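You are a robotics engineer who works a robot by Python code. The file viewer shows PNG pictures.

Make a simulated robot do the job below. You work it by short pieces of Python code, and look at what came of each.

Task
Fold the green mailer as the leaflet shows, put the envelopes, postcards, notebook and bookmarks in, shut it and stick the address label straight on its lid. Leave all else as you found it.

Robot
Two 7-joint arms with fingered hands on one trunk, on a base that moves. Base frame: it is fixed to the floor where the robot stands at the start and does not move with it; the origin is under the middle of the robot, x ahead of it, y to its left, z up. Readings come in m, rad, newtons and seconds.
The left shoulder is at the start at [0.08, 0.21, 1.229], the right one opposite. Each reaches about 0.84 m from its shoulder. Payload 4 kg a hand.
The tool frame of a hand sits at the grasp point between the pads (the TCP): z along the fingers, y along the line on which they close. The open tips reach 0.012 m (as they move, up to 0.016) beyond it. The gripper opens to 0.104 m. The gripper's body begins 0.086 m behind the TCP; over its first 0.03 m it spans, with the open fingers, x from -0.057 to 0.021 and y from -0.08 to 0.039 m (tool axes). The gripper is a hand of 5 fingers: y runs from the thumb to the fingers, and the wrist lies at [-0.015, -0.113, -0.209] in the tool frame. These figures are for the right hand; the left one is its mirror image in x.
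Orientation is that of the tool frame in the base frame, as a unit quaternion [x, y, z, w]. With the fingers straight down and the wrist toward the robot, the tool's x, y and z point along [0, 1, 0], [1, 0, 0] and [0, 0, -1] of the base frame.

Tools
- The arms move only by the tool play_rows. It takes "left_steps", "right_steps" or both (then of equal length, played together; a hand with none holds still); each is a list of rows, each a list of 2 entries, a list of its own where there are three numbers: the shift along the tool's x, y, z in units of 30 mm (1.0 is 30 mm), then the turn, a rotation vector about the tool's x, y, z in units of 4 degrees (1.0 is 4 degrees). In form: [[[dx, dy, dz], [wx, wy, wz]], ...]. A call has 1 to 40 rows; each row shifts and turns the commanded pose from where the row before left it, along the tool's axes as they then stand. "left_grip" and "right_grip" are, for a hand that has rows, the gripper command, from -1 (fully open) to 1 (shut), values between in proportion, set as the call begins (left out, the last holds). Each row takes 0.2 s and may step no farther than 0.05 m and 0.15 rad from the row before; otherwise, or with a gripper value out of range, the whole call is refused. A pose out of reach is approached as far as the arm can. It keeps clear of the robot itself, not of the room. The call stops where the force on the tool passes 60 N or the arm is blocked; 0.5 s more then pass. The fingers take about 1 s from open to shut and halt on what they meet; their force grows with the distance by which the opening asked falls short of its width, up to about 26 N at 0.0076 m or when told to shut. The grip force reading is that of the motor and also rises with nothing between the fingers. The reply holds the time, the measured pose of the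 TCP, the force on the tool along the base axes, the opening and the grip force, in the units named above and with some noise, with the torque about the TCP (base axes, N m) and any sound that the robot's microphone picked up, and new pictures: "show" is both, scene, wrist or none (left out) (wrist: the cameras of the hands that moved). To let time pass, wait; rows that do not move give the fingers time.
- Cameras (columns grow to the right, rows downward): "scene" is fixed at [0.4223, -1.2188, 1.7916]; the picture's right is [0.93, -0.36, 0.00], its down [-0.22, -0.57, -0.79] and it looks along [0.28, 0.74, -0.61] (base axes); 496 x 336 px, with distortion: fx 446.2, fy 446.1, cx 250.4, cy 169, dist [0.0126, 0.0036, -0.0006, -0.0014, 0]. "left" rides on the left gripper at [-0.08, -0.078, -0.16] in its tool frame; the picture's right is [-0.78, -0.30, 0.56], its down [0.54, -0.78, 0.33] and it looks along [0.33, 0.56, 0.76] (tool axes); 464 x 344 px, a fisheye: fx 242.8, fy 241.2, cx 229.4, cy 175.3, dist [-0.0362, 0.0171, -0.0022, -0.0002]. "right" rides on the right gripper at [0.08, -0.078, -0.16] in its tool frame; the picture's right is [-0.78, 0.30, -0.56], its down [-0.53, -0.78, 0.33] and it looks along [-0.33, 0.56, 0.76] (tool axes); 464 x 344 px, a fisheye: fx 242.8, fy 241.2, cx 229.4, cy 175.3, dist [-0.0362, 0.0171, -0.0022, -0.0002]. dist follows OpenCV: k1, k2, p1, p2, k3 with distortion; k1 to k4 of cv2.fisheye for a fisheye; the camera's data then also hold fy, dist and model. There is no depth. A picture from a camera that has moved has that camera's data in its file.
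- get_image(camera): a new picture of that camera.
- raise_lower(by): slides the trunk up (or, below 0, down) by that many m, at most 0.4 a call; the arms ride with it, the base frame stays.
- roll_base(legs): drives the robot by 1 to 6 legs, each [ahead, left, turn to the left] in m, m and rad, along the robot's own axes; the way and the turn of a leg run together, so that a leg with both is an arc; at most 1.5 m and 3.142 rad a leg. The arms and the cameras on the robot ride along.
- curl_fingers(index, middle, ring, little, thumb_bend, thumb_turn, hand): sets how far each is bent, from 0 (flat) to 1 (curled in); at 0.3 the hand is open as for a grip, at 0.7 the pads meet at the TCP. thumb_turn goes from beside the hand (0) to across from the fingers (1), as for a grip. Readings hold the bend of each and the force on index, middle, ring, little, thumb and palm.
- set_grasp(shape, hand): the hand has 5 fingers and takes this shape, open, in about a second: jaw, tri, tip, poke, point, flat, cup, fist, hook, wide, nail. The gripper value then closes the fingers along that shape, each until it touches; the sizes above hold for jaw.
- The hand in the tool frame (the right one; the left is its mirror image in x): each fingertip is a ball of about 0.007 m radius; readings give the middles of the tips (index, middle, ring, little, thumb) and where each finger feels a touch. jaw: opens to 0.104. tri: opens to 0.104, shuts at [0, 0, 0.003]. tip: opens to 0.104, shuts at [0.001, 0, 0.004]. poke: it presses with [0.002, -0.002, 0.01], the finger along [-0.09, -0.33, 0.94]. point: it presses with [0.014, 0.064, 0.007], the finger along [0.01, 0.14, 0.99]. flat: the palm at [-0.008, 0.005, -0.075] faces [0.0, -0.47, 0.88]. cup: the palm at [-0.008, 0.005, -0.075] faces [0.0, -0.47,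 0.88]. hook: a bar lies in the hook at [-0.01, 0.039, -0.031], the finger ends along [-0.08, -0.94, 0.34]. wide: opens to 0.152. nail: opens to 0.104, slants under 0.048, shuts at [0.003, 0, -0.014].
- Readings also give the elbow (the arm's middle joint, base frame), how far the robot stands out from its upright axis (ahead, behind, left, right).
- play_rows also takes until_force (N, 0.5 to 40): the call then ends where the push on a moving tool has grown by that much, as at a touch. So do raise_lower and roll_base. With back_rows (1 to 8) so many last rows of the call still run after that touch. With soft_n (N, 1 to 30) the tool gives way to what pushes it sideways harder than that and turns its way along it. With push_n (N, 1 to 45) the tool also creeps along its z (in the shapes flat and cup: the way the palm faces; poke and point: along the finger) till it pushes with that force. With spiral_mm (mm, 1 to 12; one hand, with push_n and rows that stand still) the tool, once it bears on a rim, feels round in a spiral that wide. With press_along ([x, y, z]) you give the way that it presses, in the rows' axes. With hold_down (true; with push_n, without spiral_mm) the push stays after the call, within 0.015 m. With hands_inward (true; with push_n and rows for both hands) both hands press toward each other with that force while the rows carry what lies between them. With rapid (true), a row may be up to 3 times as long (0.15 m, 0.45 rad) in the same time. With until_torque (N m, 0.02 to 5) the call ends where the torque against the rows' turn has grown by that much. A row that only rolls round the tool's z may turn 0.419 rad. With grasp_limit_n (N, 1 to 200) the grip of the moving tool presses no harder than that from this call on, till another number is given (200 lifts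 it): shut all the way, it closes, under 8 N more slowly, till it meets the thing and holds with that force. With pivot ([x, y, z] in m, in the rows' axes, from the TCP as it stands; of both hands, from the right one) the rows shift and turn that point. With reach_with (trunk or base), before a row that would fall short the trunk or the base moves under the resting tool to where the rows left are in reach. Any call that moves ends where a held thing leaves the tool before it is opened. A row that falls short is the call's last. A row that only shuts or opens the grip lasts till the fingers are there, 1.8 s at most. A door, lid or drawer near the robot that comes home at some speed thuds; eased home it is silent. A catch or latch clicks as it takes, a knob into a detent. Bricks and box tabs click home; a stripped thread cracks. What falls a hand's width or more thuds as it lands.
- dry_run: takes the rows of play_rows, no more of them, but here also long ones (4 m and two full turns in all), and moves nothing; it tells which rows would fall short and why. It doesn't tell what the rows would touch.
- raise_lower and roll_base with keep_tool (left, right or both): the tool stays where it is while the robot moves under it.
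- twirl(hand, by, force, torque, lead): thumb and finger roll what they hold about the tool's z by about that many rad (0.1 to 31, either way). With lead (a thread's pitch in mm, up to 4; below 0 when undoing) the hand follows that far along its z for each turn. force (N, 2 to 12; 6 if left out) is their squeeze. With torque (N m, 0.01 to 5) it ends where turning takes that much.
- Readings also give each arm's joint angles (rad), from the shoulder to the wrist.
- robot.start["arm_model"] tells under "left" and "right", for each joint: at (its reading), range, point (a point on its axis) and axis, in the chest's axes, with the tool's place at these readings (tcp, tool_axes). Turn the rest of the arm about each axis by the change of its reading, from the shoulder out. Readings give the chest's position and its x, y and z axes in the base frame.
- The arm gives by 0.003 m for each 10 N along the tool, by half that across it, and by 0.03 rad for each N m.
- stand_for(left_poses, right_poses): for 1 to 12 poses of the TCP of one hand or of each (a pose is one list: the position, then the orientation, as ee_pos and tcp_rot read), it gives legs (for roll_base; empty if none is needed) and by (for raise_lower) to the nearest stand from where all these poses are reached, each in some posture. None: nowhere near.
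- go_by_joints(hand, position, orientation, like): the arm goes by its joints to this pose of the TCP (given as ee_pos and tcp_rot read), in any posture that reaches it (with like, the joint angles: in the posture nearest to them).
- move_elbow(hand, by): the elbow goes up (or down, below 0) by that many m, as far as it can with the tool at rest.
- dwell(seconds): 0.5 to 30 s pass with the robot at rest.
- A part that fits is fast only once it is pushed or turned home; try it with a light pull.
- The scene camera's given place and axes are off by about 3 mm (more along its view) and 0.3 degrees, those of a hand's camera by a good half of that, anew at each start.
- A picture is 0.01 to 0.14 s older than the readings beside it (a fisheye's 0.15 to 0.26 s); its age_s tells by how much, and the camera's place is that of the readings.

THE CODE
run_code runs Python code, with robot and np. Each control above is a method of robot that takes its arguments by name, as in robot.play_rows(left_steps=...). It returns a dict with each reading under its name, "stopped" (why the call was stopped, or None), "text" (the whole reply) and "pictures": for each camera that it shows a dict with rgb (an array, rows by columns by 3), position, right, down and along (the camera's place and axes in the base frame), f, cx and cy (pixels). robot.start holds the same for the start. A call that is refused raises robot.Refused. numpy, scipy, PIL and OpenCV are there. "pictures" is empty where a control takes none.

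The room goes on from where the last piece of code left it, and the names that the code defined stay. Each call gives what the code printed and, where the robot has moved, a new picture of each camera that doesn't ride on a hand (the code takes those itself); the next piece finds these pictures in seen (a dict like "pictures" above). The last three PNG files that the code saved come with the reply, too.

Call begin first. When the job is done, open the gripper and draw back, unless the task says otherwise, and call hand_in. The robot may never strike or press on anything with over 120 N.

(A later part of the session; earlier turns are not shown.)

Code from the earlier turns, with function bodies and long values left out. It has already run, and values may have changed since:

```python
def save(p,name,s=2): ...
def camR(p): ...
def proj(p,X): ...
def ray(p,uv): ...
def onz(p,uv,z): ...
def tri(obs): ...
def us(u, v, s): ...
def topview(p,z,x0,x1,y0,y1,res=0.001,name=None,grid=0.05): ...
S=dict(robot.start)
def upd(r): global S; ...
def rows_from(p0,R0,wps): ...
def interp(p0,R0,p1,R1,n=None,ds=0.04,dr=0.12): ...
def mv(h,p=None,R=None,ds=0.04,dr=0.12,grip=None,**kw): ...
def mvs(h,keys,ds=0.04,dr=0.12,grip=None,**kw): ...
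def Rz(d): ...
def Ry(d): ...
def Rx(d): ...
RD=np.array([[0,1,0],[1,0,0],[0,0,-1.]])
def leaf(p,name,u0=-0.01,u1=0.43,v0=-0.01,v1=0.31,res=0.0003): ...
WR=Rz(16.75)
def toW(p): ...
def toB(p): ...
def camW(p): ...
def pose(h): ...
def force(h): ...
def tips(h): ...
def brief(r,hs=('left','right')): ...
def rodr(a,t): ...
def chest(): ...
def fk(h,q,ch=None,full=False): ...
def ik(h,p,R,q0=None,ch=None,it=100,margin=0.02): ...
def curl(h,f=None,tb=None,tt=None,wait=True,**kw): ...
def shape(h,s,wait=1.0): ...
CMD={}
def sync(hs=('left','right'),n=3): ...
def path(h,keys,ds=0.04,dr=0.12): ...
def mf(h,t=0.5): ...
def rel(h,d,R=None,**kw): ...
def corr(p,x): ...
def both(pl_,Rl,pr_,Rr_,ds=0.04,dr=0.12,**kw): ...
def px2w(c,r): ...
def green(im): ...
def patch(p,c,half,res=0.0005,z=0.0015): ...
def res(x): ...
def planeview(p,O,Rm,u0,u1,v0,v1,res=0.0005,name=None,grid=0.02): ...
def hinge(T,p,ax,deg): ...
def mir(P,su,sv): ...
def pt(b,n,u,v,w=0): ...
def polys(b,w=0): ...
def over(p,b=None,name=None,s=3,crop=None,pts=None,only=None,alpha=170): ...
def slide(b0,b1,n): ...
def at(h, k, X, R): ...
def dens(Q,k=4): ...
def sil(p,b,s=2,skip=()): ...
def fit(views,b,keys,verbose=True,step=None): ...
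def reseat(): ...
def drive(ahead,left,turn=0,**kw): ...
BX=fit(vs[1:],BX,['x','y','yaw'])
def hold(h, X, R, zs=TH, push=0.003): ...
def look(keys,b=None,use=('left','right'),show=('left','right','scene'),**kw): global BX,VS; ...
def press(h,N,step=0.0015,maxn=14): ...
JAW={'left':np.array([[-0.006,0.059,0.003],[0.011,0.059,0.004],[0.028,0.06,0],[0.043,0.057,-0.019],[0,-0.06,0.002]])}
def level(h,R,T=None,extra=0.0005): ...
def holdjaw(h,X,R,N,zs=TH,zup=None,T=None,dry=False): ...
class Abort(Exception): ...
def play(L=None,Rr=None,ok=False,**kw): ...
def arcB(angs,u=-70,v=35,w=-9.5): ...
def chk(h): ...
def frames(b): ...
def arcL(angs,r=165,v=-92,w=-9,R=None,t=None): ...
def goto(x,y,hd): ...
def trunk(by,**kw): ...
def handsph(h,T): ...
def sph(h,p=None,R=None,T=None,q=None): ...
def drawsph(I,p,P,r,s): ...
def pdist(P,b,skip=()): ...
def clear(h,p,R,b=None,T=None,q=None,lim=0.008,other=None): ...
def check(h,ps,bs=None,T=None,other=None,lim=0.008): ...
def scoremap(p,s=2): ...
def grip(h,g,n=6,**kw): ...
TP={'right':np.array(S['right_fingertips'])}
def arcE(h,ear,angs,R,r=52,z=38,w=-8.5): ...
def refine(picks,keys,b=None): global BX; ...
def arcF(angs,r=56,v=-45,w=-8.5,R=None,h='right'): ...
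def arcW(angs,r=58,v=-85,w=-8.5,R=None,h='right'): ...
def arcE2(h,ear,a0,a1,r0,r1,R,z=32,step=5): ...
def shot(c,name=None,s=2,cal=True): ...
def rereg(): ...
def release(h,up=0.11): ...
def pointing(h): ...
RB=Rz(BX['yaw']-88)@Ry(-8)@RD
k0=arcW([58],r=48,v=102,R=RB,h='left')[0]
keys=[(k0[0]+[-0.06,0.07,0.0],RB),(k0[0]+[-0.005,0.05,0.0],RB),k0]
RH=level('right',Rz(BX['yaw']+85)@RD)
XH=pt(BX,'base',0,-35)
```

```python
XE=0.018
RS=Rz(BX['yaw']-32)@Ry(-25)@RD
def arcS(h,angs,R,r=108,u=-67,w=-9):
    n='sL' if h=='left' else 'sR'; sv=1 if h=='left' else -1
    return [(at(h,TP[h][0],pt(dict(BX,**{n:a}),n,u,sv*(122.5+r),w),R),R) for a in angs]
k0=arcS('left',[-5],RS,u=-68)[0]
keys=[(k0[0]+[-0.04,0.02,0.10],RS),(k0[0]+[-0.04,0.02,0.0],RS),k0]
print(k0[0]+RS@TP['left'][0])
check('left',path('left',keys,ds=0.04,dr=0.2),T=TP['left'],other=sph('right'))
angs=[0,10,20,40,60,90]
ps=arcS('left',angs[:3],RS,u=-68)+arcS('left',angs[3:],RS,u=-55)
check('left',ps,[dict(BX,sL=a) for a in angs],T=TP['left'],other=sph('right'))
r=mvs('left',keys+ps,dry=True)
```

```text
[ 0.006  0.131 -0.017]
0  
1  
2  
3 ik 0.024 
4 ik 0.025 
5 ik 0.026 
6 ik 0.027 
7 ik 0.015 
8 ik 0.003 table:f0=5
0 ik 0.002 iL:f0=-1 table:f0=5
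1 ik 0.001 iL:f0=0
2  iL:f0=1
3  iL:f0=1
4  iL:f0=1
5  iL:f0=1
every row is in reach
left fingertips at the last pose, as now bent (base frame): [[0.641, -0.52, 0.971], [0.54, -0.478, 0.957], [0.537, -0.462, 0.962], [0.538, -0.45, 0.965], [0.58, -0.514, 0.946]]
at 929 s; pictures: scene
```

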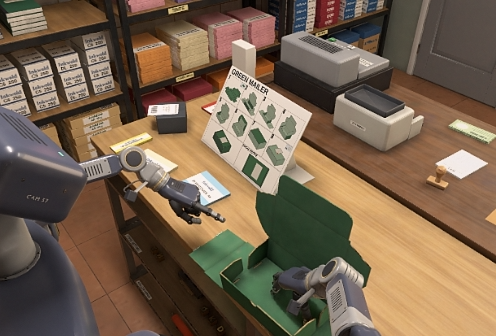

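```python
RS=Rz(BX['yaw']-42)@Ry(-25)@RD
k0=arcS('left',[-5],RS,u=-69)[0]
keys=[(k0[0]+[-0.035,0.03,0.10],RS),(k0[0]+[-0.035,0.03,0.0],RS),k0]
ps=arcS('left',angs[:3],RS,u=-68)+arcS('left',angs[3:],RS,u=-55)
check('left',keys+ps,[BX]*3+[dict(BX,sL=a) for a in angs],T=TP['left'],other=sph('right'))
mvs('left',keys[:2],ds=0.03,quiet=True); chk('left'); print(toW(S['left_elbow']))
mv('left',*k0,ds=0.008); print(tips('left')[0])
play(L=arcS('left',np.arange(-3,10,2),RS,u=-69)+arcS('left',[12,15,18,21],RS,u=-66)); print(mf('left'))
look(None,dict(BX,sL=19,iL=4),show=('left','right'))
```

```text
0  
1  
2  table:f0=6
3  iL:f0=-1 table:f0=5
4  iL:f0=0
5  iL:f0=1
6  iL:f0=1
7  iL:f0=1
8  iL:f0=1
[-0.4644  0.3622  0.2469]
t=936.5 stop=None
  l p=[-0.0479  0.1864 -0.0773] F=[-0.5 -0.8 -0.9] w=0.0506 ff=[0.1, 0.0, 0.0, 0.1, 0.0, 0.0]
  extra {'right_touch': [None, [-0.0086, 0.0616, 0.0111], None, None, [0.0034, -0.0644, 0.0085]], 'stops so far': '1, the hardest at 62 N'}
[ 0.0052  0.1298 -0.0149]
t=939.5 stop=None
  l p=[-0.0453  0.1851 -0.0293] F=[ 1.1  0.5 -1.9] w=0.0527 ff=[1.3, 0.0, 0.0, 0.1, 0.0, 0.1]
  extra {'left_touch': [[-0.014, 0.1019, -0.0337], None, None, None, None], 'right_touch': [None, [-0.0091, 0.0625, 0.0113], None, None, [0.0035, -0.0638, 0.008]], 'stops so far': '1, the hardest at 62 N'}
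[-0.1128  0.2846 -0.96  ]
at 942 s; pictures: scene, l.png, r.png
```

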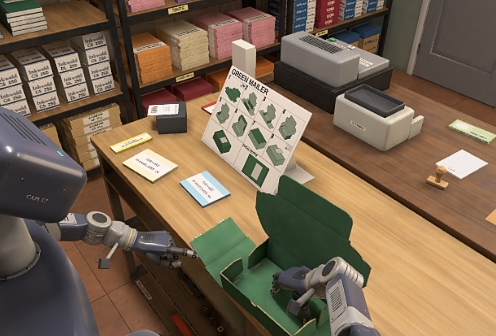

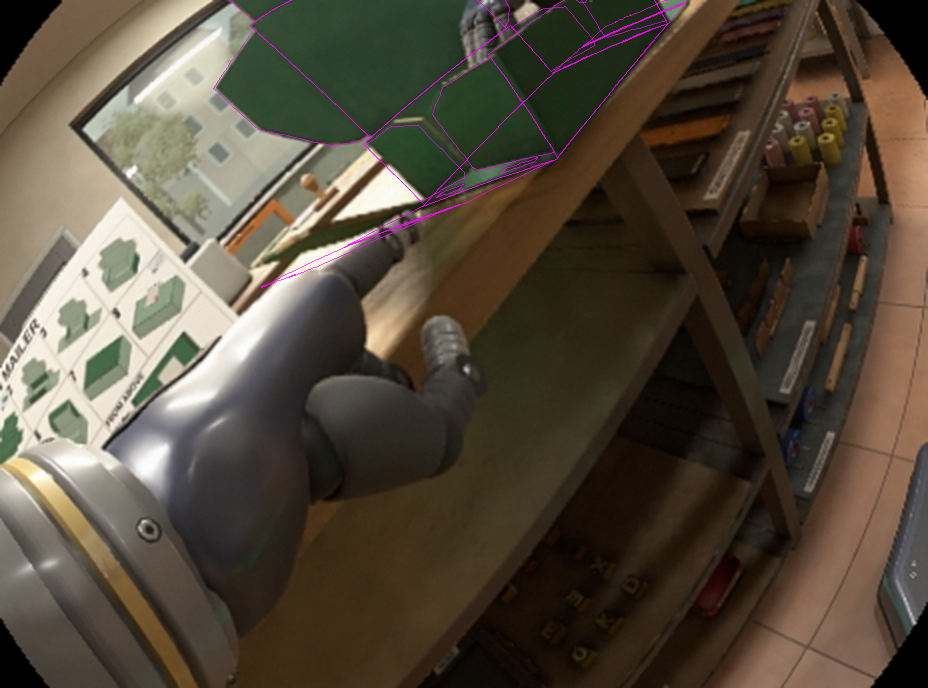

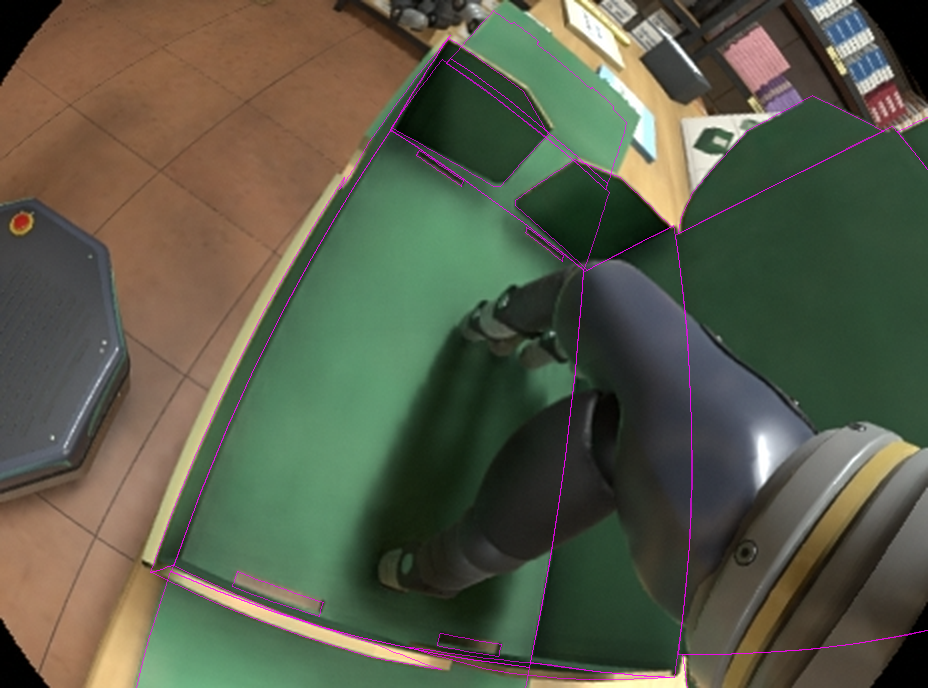

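```python
ps=[arcS('left',[a],RS,u=u)[0] for a,u in zip(np.arange(24,61,3),np.linspace(-64,-40,13))]
play(L=ps,quiet=True); print(mf('left'))
RS2=Rz(BX['yaw']-55)@Ry(-20)@RD
ps=[arcS('left',[a],R_,u=-35)[0] for a,(p_,R_) in zip(np.arange(63,94,3),interp(np.zeros(3),RS,np.zeros(3),RS2,11))]
play(L=ps); print(mf('left'))
look(['sL','iL'],dict(BX,sL=87,iL=12),use=('left','right','scene'))
```

```text
[ 0.1012  0.7528 -0.45  ]
t=951.1 stop=None
  l p=[0.0029 0.102  0.0556] F=[0.2 0.4 0.5] w=0.0466 ff=[0.8, 0.1, 0.0, 0.0, 0.0, 0.1]
  extra {'left_touch': [[-0.0058, 0.0987, -0.0163], None, None, None, None], 'right_touch': [None, [-0.009, 0.0619, 0.0117], None, None, [0.0037, -0.0642, 0.0074]], 'stops so far': '1, the hardest at 62 N'}
[ 0.1779  1.9097 -0.41  ]
{'sL': 94.2, 'iL': 3.6}
at 954 s; pictures: scene, l.png, r.png, s.png
```

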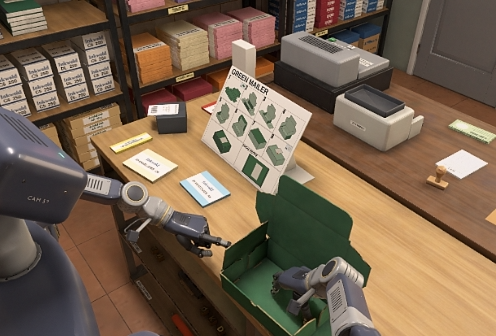

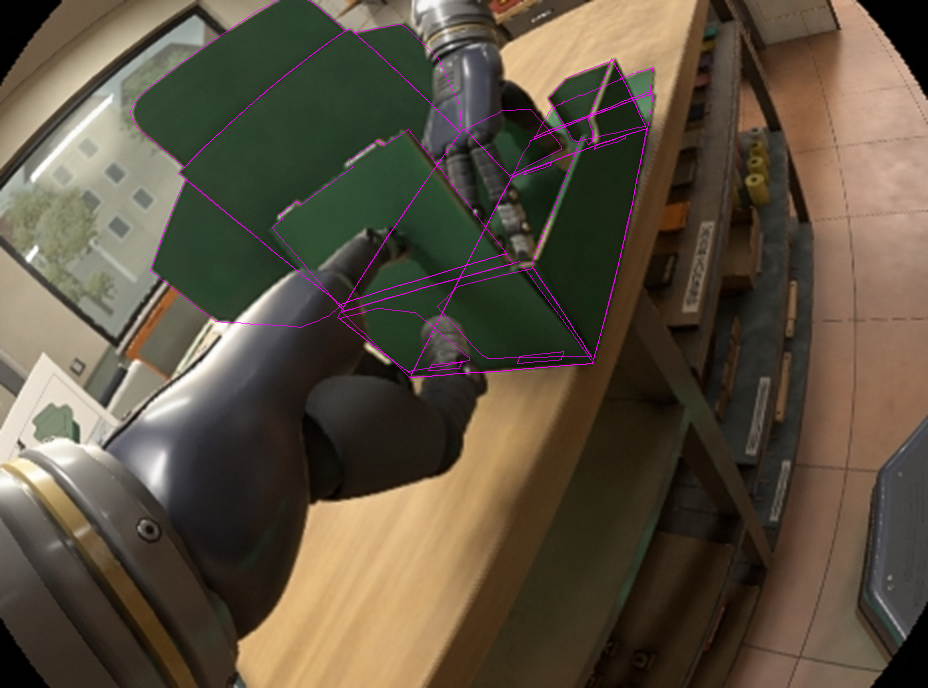

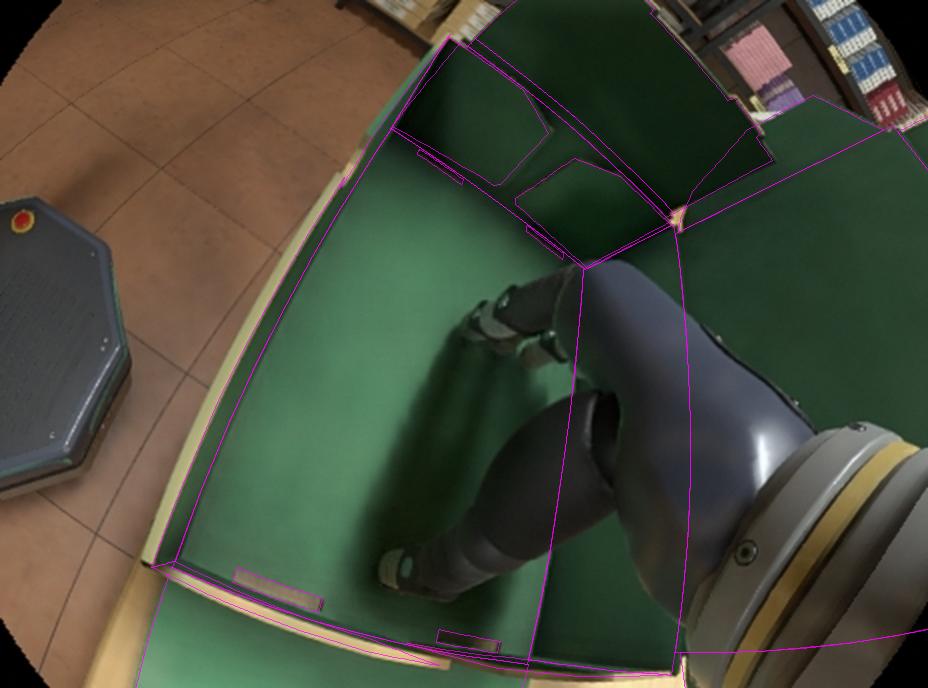

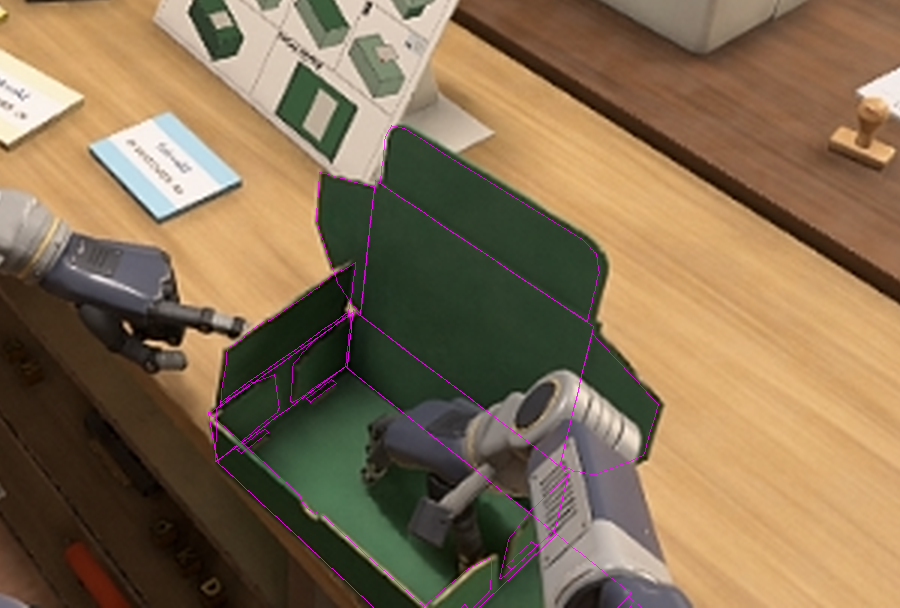

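```python
ps=[arcS('left',[a],RS2,u=-35)[0] for a in np.arange(88,54,-5)]
play(L=ps,quiet=True); rel('left',[0,0.04,0.02],quiet=True)
shape('left','jaw',1.5)
def gcmd(g): return float(np.clip((0.0332-g)/0.0263,-1,1))
def jawT(h,g): 
    T=JAW[h].copy(); T[:3,1]=g; T[4,1]=-g-0.001; T[3,1]=0.010+(g-0.007)*0.95; T[3,2]=-0.012-0.007*max(0,(g-0.04)/0.02); return T
def rollpose(h,phi,zt,u=-12,r=50,s=90,fixed=None):
    n='L' if h=='left' else 'R'; sv=1 if h=='left' else -1
    b=dict(BX,**{'s'+n:s,'i'+n:phi}); Rb=Rz(BX['yaw'])
    f=pt(b,'i'+n,u,sv*(202+r),-8.4)
    if fixed is None:
        t=pt(dict(b,**{'s'+n:90}),'s'+n,u,sv*(122.5+zt),-9.2); d=Rb.T@(f-t); g=(np.linalg.norm(d)-0.001)/2; pitch=np.degrees(np.arctan2(d[2],abs(d[1])))
    else: g,pitch=fixed
    R=Rb@Rz(-90*sv)@Ry(-pitch)@RD
    return f-R@np.array([0,g,0.004]),R,g,pitch
fx=rollpose('left',90,60)[2:]; print(fx)
plan=[(0,60),(30,60),(60,60),(90,60),(110,55),(130,48),(150,37),(165,30),(180,25)]
q=None
for phi,zt in plan:
    p,R,g,pitch=rollpose('left',phi,zt,fixed=fx if phi<90 else None); q,e=ik('left',p,R,q)
    print(phi,round(g,4),round(pitch,1),round(e,3),clear('left',p,R,dict(BX,sL=90,iL=phi),jawT('left',g),q,other=sph('right')))
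look(['sL','iL'],dict(BX,sL=66,iL=0),use=('left','right','scene'),show=('left',))
```

```text
(np.float64(0.033808914000047964), np.float64(22.394959775824884))
0 0.0338 22.4 0.0 iL:f1=-4 iL:f0=-0 iL:f2=-0 iL:f3=5
30 0.0338 22.4 0.0 iL:f1=0 iL:f0=1 iL:f2=3
60 0.0338 22.4 0.0 iL:f1=0 iL:f0=1 iL:f2=4
90 0.0338 22.4 0.0 iL:f1=0 sL:th=1 iL:f0=1 eFL:th=3 iL:f2=4 pL:th=6
110 0.0321 11.3 0.0 iL:f1=0 sL:th=0 iL:f0=1 eFL:th=3 iL:f2=3 pL:th=6
130 0.0287 2.3 0.0 sL:th=-0 iL:f1=0 iL:f0=1 eFL:th=2 iL:f2=3 pL:th=5
150 0.0231 -1.3 0.0 sL:th=-0 iL:f1=0 iL:f0=1 iL:f2=2 eFL:th=2 pL:th=7
165 0.0176 -2.9 0.0 sL:th=-0 iL:f1=0 iL:f0=0 iL:f2=1 eFL:th=2 iL:f3=7
180 0.0113 -3.6 0.0 sL:th=-0 iL:f1=0 iL:f0=0 iL:f2=0 eFL:th=2 eBL:f2=3 eFL:f0=4
{'sL': 67.4, 'iL': 1.1}
at 964 s; pictures: scene, l.png
```

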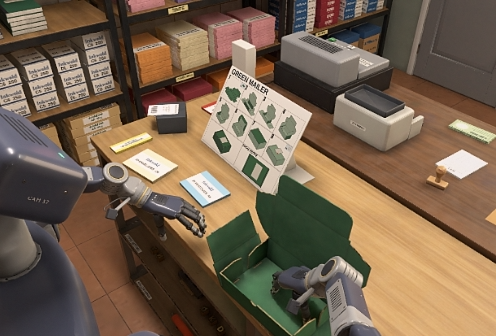

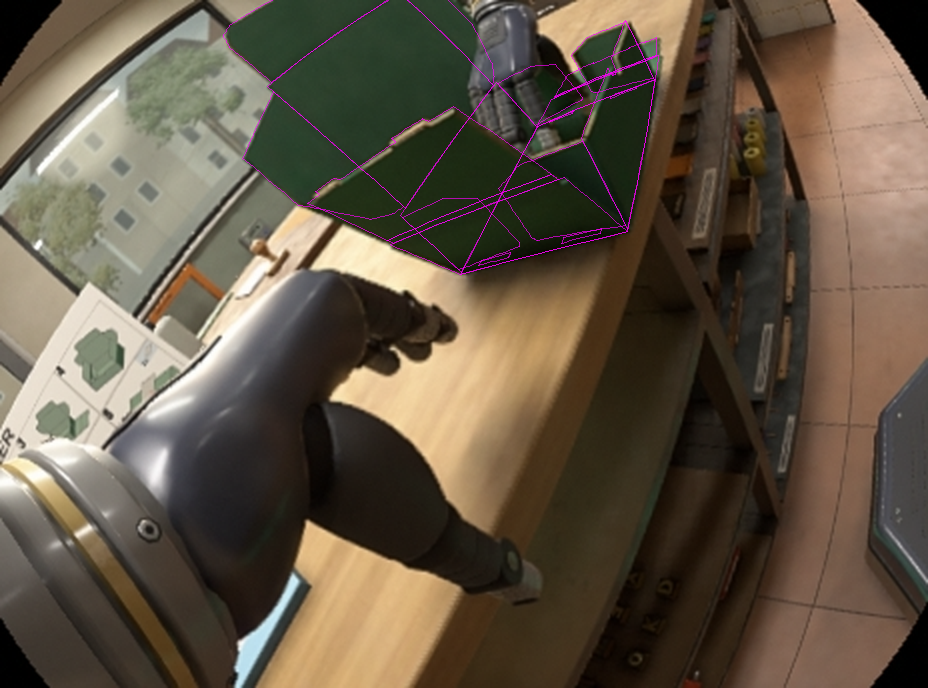

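```python
k0=rollpose('left',0,60,s=50,fixed=fx)[:2]
keys=[(CMD['left'][0]+[0.0,0.03,0.04],CMD['left'][1]),(k0[0]+[-0.02,0.02,0.02],k0[1]),k0]
check('left',path('left',keys,ds=0.03,dr=0.2),T=jawT('left',fx[0]))
ps=[rollpose('left',0,60,s=s,fixed=fx)[:2] for s in np.arange(54,91,4)]+[rollpose('left',a,60,fixed=fx)[:2] for a in np.arange(5,61,5)]
r=mvs('left',keys+ps[::3],dry=True); assert 'every row' in r['text']
mvs('left',keys,ds=0.025,grip=gcmd(fx[0]),quiet=True); chk('left'); print(S['left_fingertips'])
play(L=ps); print(mf('left'),WR.T@S['right_mean force'])
look(None,dict(BX,sL=90,iL=60))
```

```text
0  
1  
2  
3  
4  
5  
6  
7  
every row is in reach
left fingertips at the last pose, as now bent (base frame): [[0.701, -0.574, 0.984], [0.718, -0.57, 0.984], [0.732, -0.562, 0.987], [0.744, -0.548, 1.004], [0.668, -0.471, 0.94]]
[[-0.0056, 0.0339, 0.0038], [0.0112, 0.0339, 0.0034], [0.0266, 0.034, -0.0001], [0.0432, 0.036, -0.0123], [-0.0005, -0.0353, 0.0025]]
t=974.9 stop=None
  l p=[0.0715 0.02   0.1044] F=[-0.1  1.5  0.5] w=0.0539 ff=[2.0, 0.6, 0.0, 0.0, 0.1, 0.0]
  extra {'left_touch': [[-0.0093, 0.0364, 0.0115], [0.0068, 0.034, 0.0117], None, None, None], 'right_touch': [None, [-0.0089, 0.0624, 0.0108], None, None, [0.003, -0.0636, 0.0083]], 'stops so far': '1, the hardest at 62 N'}
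[-0.333   1.4265  1.37  ] [-1.4595 -1.9    18.72  ]
at 978 s; pictures: scene, l.png, r.png, s.png
```

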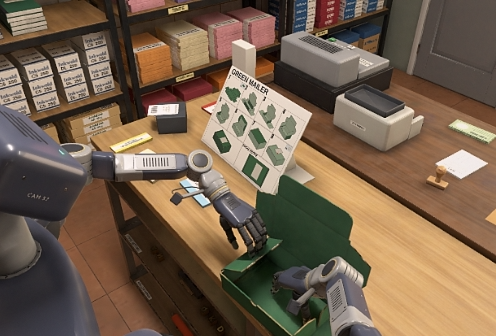

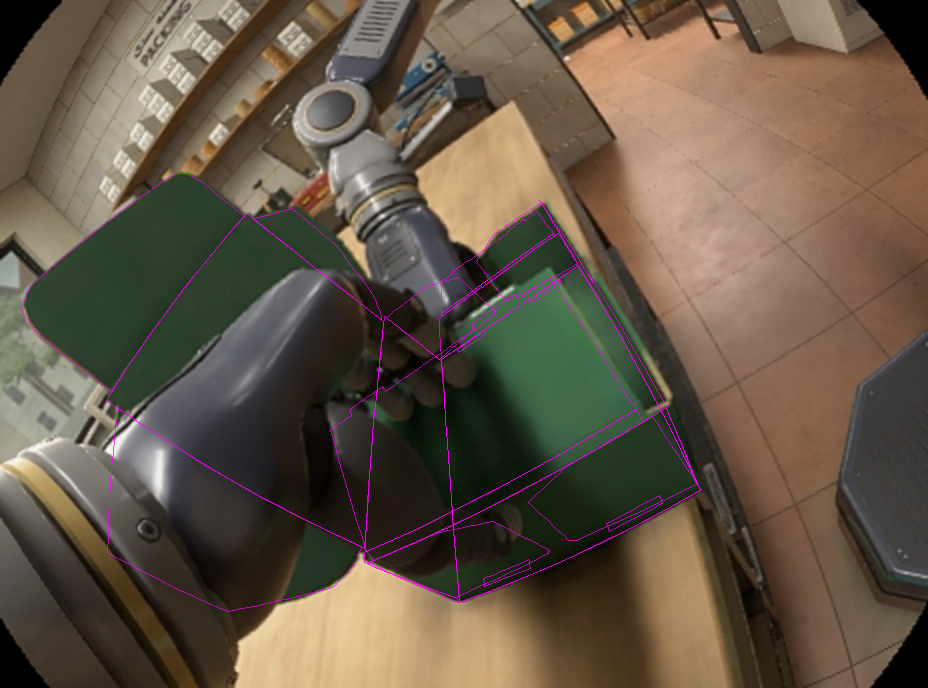

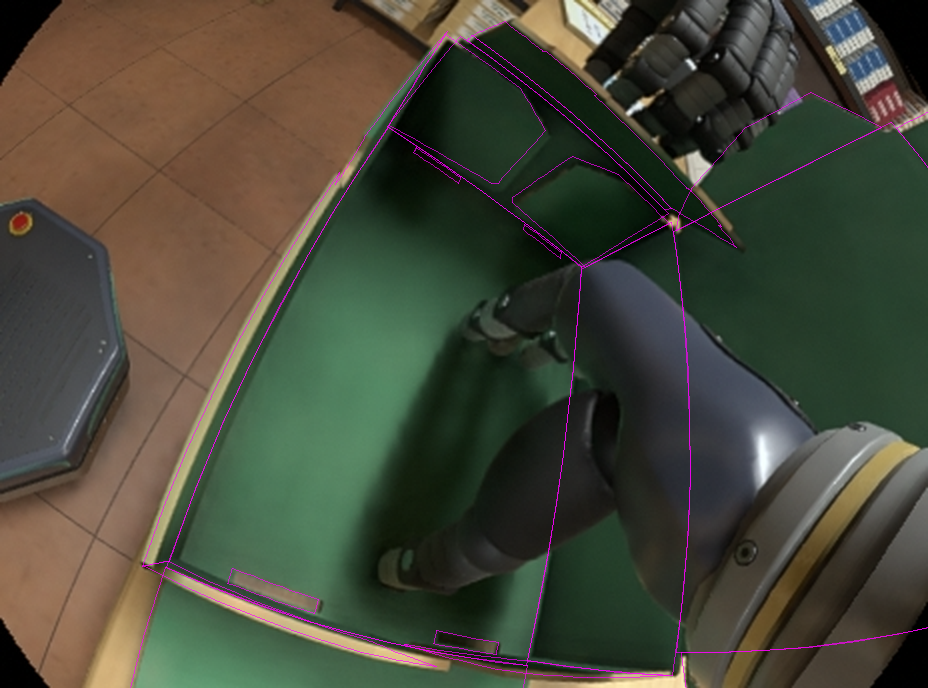

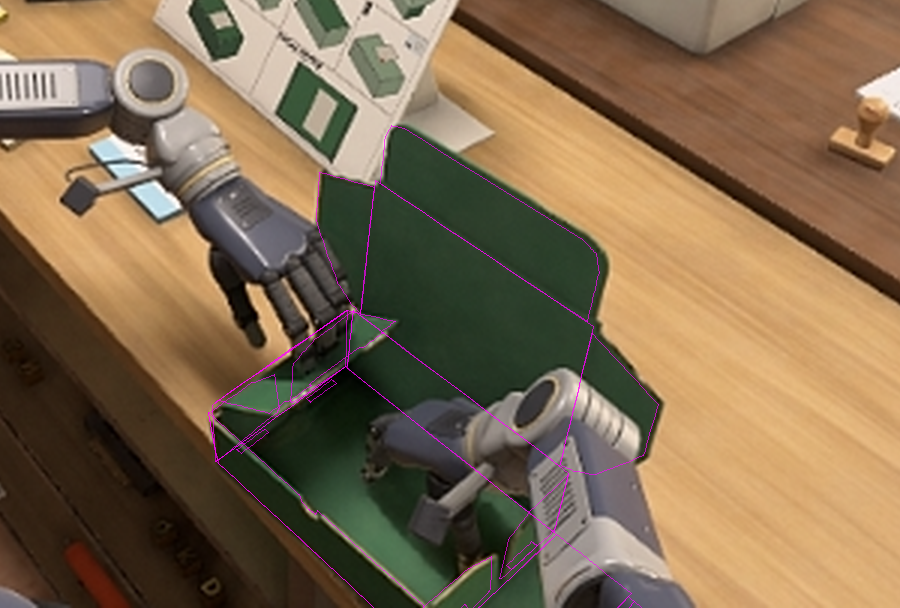

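```python
GR={'left':gcmd(fx[0])}
def rollto(h,phi0,phi1,zt0,zt1,n=4,**kw):
    ps=[rollpose(h,a,z,**kw) for a,z in zip(np.linspace(phi0,phi1,n+1)[1:],np.linspace(zt0,zt1,n+1)[1:])]
    g=ps[-1][2]; a={}
    if abs(gcmd(g)-GR[h])*0.0526>0.0034: GR[h]=gcmd(g); a[h+'_grip']=GR[h]
    w=[x[:2] for x in ps]; w+= [w[-1]]*2
    r=play(L=w if h=='left' else None,Rr=w if h=='right' else None,quiet=True,ok=True,**a)
    f=mf(h); T=np.array(S[h+'_fingertips'])
    print(phi1,'g %.4f/%.4f'%(g,(T[1,1]-T[4,1])/2),f,S[h+'_finger forces'],r['stopped'],{k:v for k,v in r.items() if 'sound' in k or 'hear' in k})
    return r
play(L=[rollpose('left',a,60,fixed=fx)[:2] for a in np.arange(65,91,5)],quiet=True); print(mf('left'),S['left_finger forces'])
rollto('left',90,110,60,55); rollto('left',110,120,55,52); r=rollto('left',120,130,52,48)
look(None,dict(BX,sL=90,iL=130))
```

```text
[-0.2192  0.1391  1.36  ] [0.0, 1.4, 0.0, 0.0, 0.0, 0.1]
110 g 0.0321/0.0349 [-0.6514 -0.1172  1.99  ] [0.1, 1.7, 0.1, 0.1, 0.0, 0.0] None {}
120 g 0.0306/0.0300 [0.3736 1.172  2.67  ] [0.0, 1.8, 0.0, 0.1, 1.1, 0.1] None {}
130 g 0.0287/0.0297 [ 0.8135 -0.767   1.86  ] [0.1, 1.5, 0.0, 0.0, 0.2, 0.1] None {}
at 992 s; pictures: scene, l.png, r.png, s.png
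```

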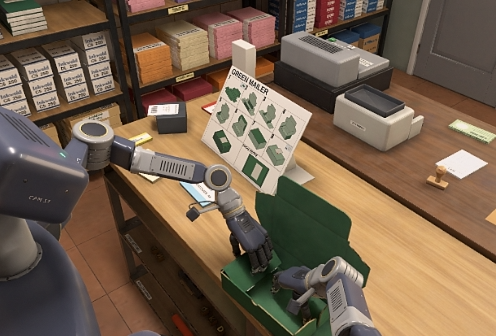

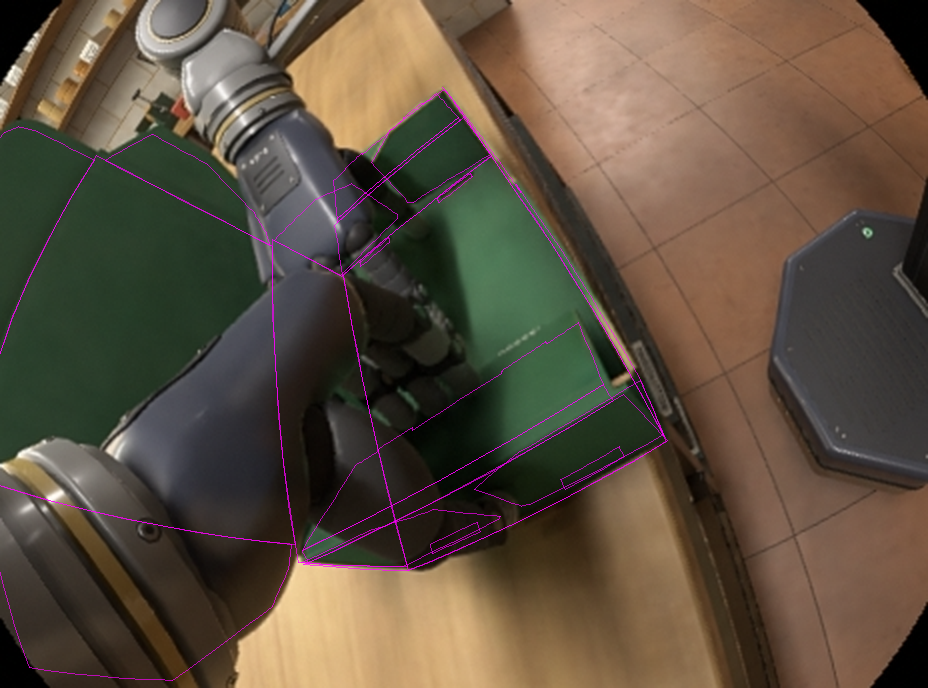

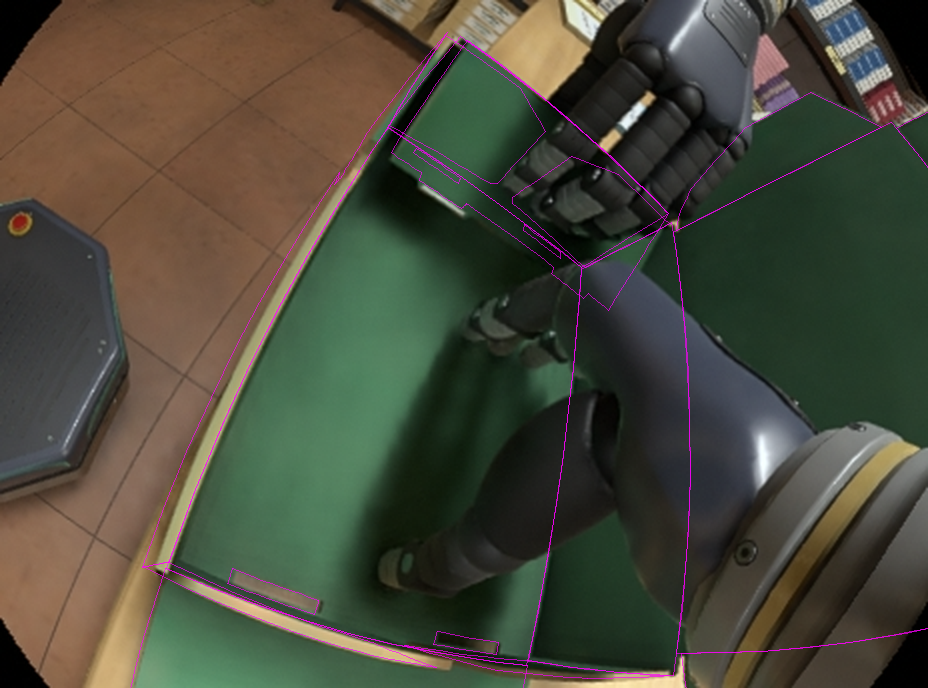

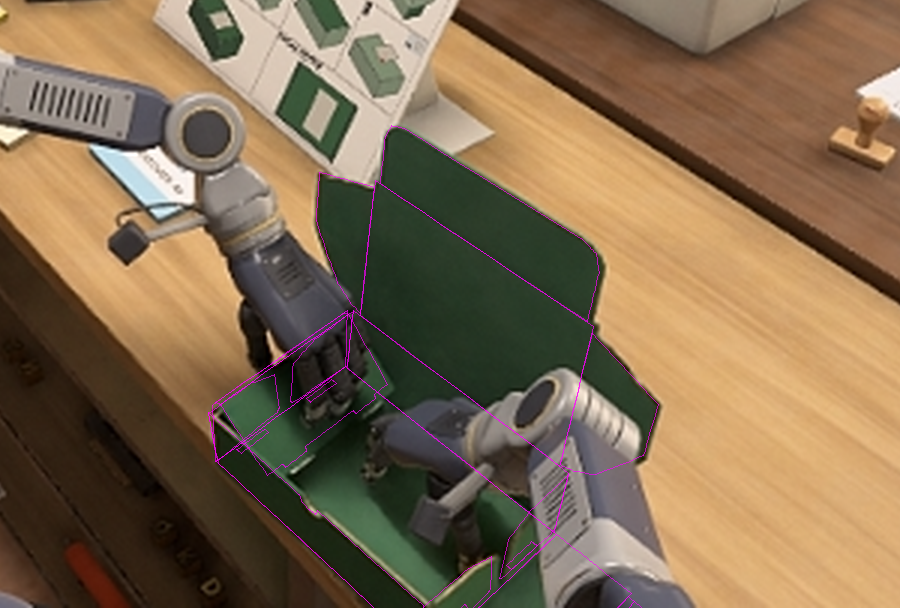

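```python
for a0,a1,z0,z1 in [(130,140,48,42),(140,150,42,37),(150,158,37,33),(158,165,33,30),(165,171,30,27)]:
    r=rollto('left',a0,a1,z0,z1)
look(None,dict(BX,sL=90,iL=171,F=86),show=('left','right'))
```

```text
140 g 0.0262/0.0264 [-0.1559  0.2453  2.45  ] [0.6, 0.8, 0.0, 0.0, 0.8, 0.1] None {}
150 g 0.0231/0.0243 [-0.0894 -0.4013  2.3   ] [1.7, 0.1, 0.1, 0.0, 1.0, 0.0] None {}
158 g 0.0203/0.0216 [0.0231 0.181  1.86  ] [0.8, 0.5, 0.2, 0.0, 0.9, 0.0] None {}
165 g 0.0176/0.0183 [ 0.0821 -0.3171  2.51  ] [3.4, 1.4, 0.0, 0.0, 4.0, 0.0] None {}
171 g 0.0152/0.0168 [-0.8376 -0.5625  6.64  ] [9.2, 3.8, 1.5, 0.0, 12.8, 0.0] None {}
at 1010 s; pictures: scene, l.png, r.png
```

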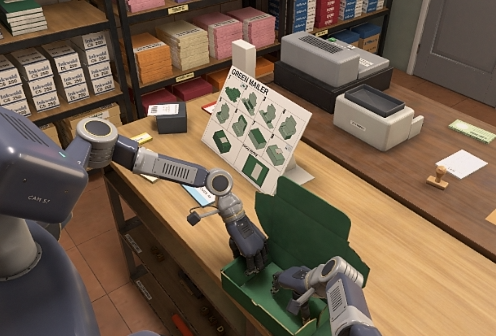

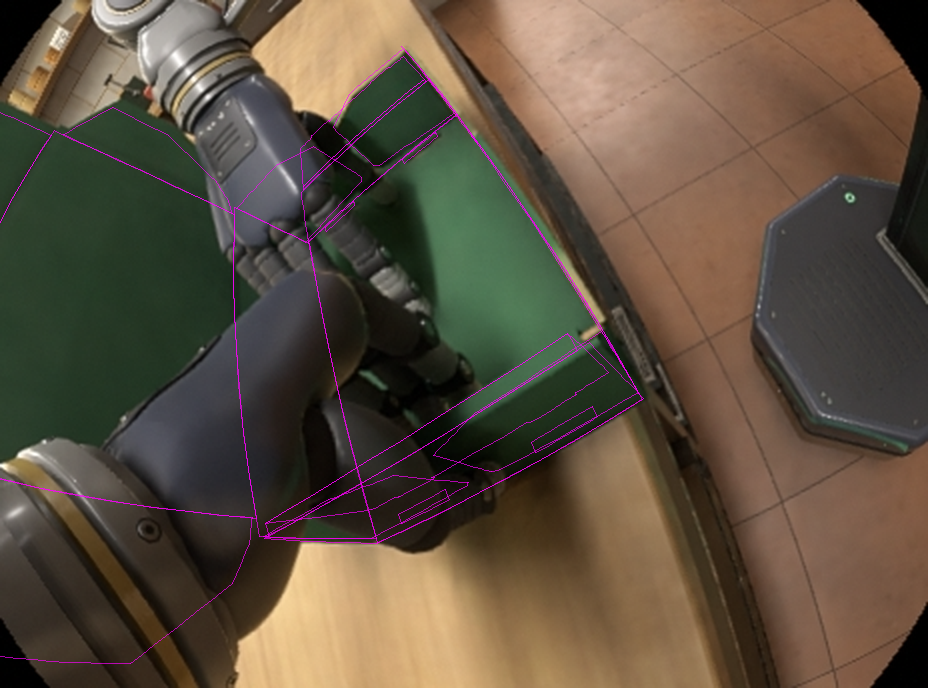

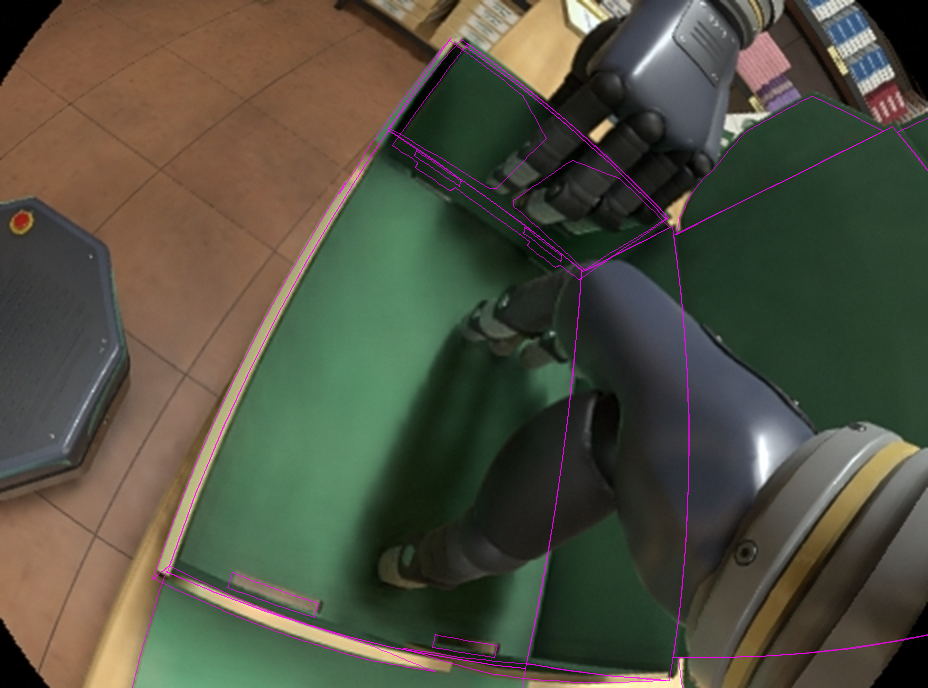

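```python
def zoom(c,box,name,s=8,b=None,gamma=0.6,only=None):
    p=dict(VS[c]); p['rgb']=(255*(p['rgb']/255.)**gamma).astype(np.uint8)
    I=over(p,b,None,s,only=only,alpha=120); I.crop(tuple(int(x*s/2) for x in box)).save(name)
zoom('right',(360,20,720,320),'a.png',8)
zoom('right',(360,20,720,320),'b.png',8,dict(BX,iL=163),only=['iL','slot0','slot2','pL'])
print(S['left_touch'],tips('left'),[ (Rz(BX['yaw']).T@(t-[BX['x'],BX['y'],0])*1000).round(1) for t in tips('left')])
```

```text
[[-0.0056, 0.0131, 0.0057], [0.0112, 0.0121, 0.0052], [0.0273, 0.0111, 0.0015], None, [-0.0005, -0.0102, 0.0014]] [[0.0657 0.0026 0.0323]
 [0.0825 0.0034 0.0336]
 [0.0989 0.0058 0.0365]
 [0.1136 0.0078 0.0488]
 [0.0697 0.036  0.0353]] [array([-18.3,  96.8,  32.3]), array([-1.5, 96.2, 33.6]), array([15. , 97.4, 36.5]), array([29.9, 98.3, 48.8]), array([-11.7, 129.8,  35.3])]
at 1010 s; pictures: a.png, b.png
```

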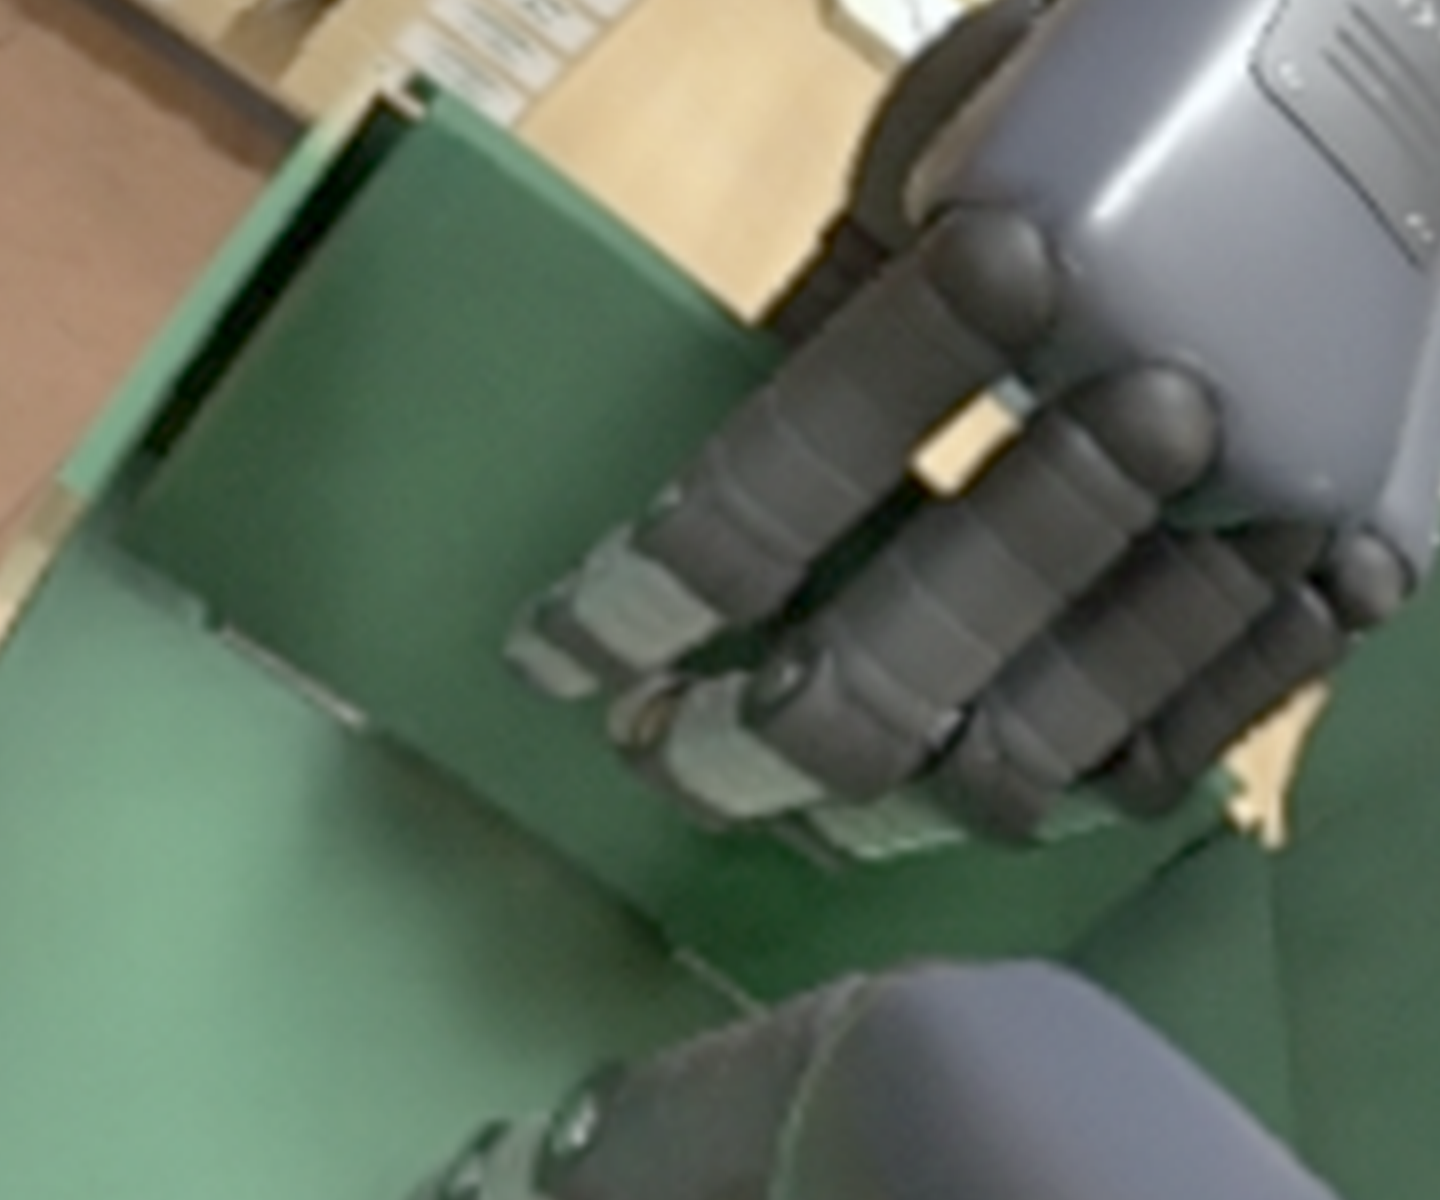

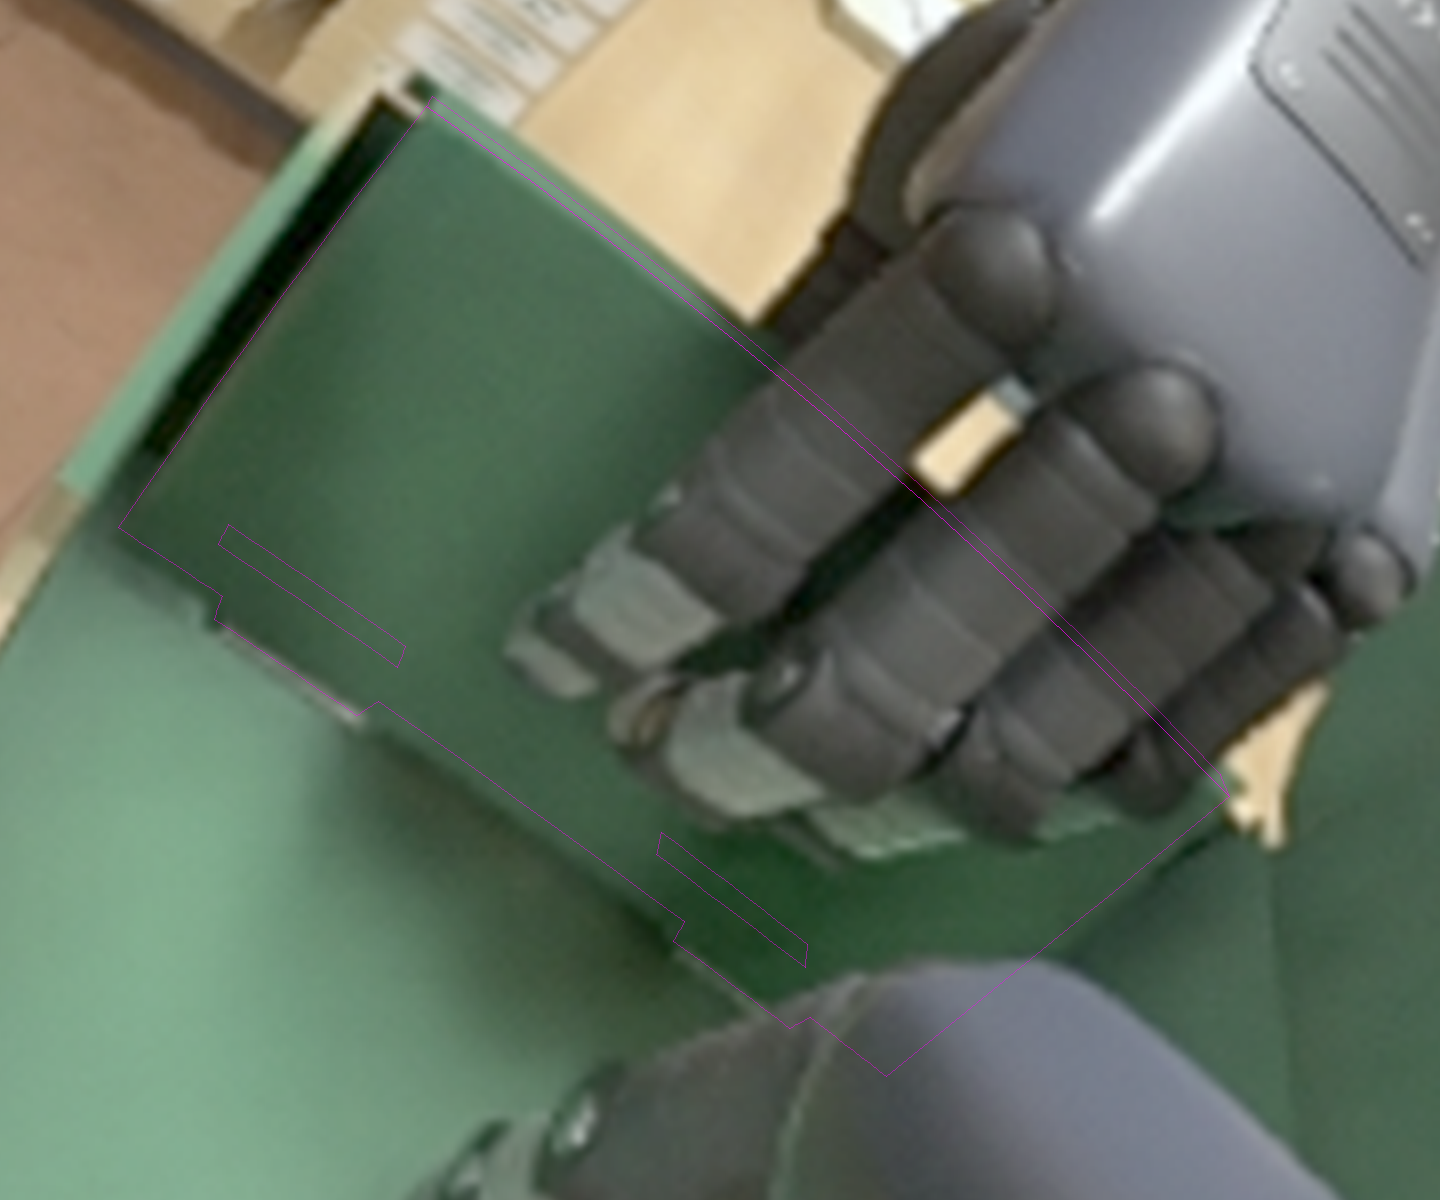

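```python
rollto('left',171,155,27,30,r=50)
ps=[rollpose('left',153,z,r=r_) for z,r_ in zip(np.linspace(30,19,5),np.linspace(50,61,5))]
print(ps[-1][2]); GR['left']=gcmd(ps[-1][2])
play(L=[x[:2] for x in ps]+[ps[-1][:2]]*2,left_grip=GR['left'],ok=True)
def boxf(X): return (Rz(BX['yaw']).T@(np.asarray(X)-[BX['x'],BX['y'],0]).T).T*1000
print(boxf(tips('left')).round(1))
def squeeze(h,g,dz=0.0,thumbv=131.5):
    sv=1 if h=='left' else -1
    p,R=CMD[h]; b=boxf(p)/1000; b[1]=sv*(thumbv/1000-g-0.001); b[2]+=dz
    p2=Rz(BX['yaw'])@b+[BX['x'],BX['y'],0]; GR[h]=gcmd(g)
    w=interp(p,R,p2,R,3)+[(p2,R)]*2
    r=play(L=w if h=='left' else None,Rr=w if h=='right' else None,quiet=True,ok=True,**{h+'_grip':GR[h]})
    snd={k:v for k,v in r.items() if k not in robot.start and 'touch' not in k and 'joints allow' not in k and 'stops so' not in k and 'mean force' not in k}
    f=mf(h); T=np.array(S[h+'_fingertips'])
    print('g %.4f/%.4f'%(g,(T[1,1]-T[4,1])/2),f,S[h+'_finger forces'],r['stopped'],snd,boxf(tips(h))[[1,4]].round(1).tolist())
for g in (0.021,0.018,0.0155,0.013): squeeze('left',g,0.0)
look(None,show=()); zoom('right',(360,20,720,320),'b.png',6,dict(BX,iL=172),only=['iL','slot0','slot2','pL'])
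```

```text
155 g 0.0215/0.0207 [-1.0544  1.3199 -1.    ] [0.2, 1.0, 0.0, 0.0, 3.4, 0.1] None {}
0.024748831799766335
t=1016.5 stop=None
  l p=[0.0716 0.0125 0.0275] F=[0.4 0.6 0.6] w=0.0363 ff=[0.8, 0.2, 0.0, 0.0, 0.6, 0.0]
  extra {'left_mean force': [0.24, 0.29, 1.09], 'left_touch': [[-0.0057, 0.0188, 0.0063], None, None, None, [0.0003, -0.0187, 0.0031]], 'right_mean force': [0.38, -1.7, 18.64], 'right_touch': [None, [-0.008, 0.062, 0.0121], None, None, [0.0047, -0.0646, 0.0079]], 'stops so far': '1, the hardest at 62 N'}
[[-17.6  81.1  26.3]
 [ -1.5  81.3  26.3]
 [ 16.8  81.3  30.2]
 [ 30.4  81.   42.6]
 [-12.1 131.8  21.2]]
g 0.0210/0.0224 [1.0527 0.0278 0.48  ] [0.1, 0.0, 1.0, 0.0, 0.9, 0.0] None {} [[-0.9, 86.0, 25.1], [-12.0, 130.8, 21.3]]
g 0.0180/0.0191 [-0.5972 -0.5617  0.89  ] [0.9, 0.8, 0.4, 0.1, 1.1, 0.0] None {} [[-1.8, 93.1, 25.6], [-11.9, 131.3, 23.7]]
g 0.0155/0.0178 [ 2.313  -4.5287 -0.2   ] [6.4, 4.1, 1.8, 0.6, 8.3, 0.0] None {} [[-1.2, 93.9, 26.1], [-11.5, 129.6, 24.3]]
g 0.0130/0.0150 [ 1.943  -3.6759  0.28  ] [9.4, 4.9, 1.6, 1.9, 13.7, 0.1] None {} [[-1.5, 99.9, 27.6], [-12.5, 129.8, 23.7]]
at 1030 s; pictures: scene, b.png
```

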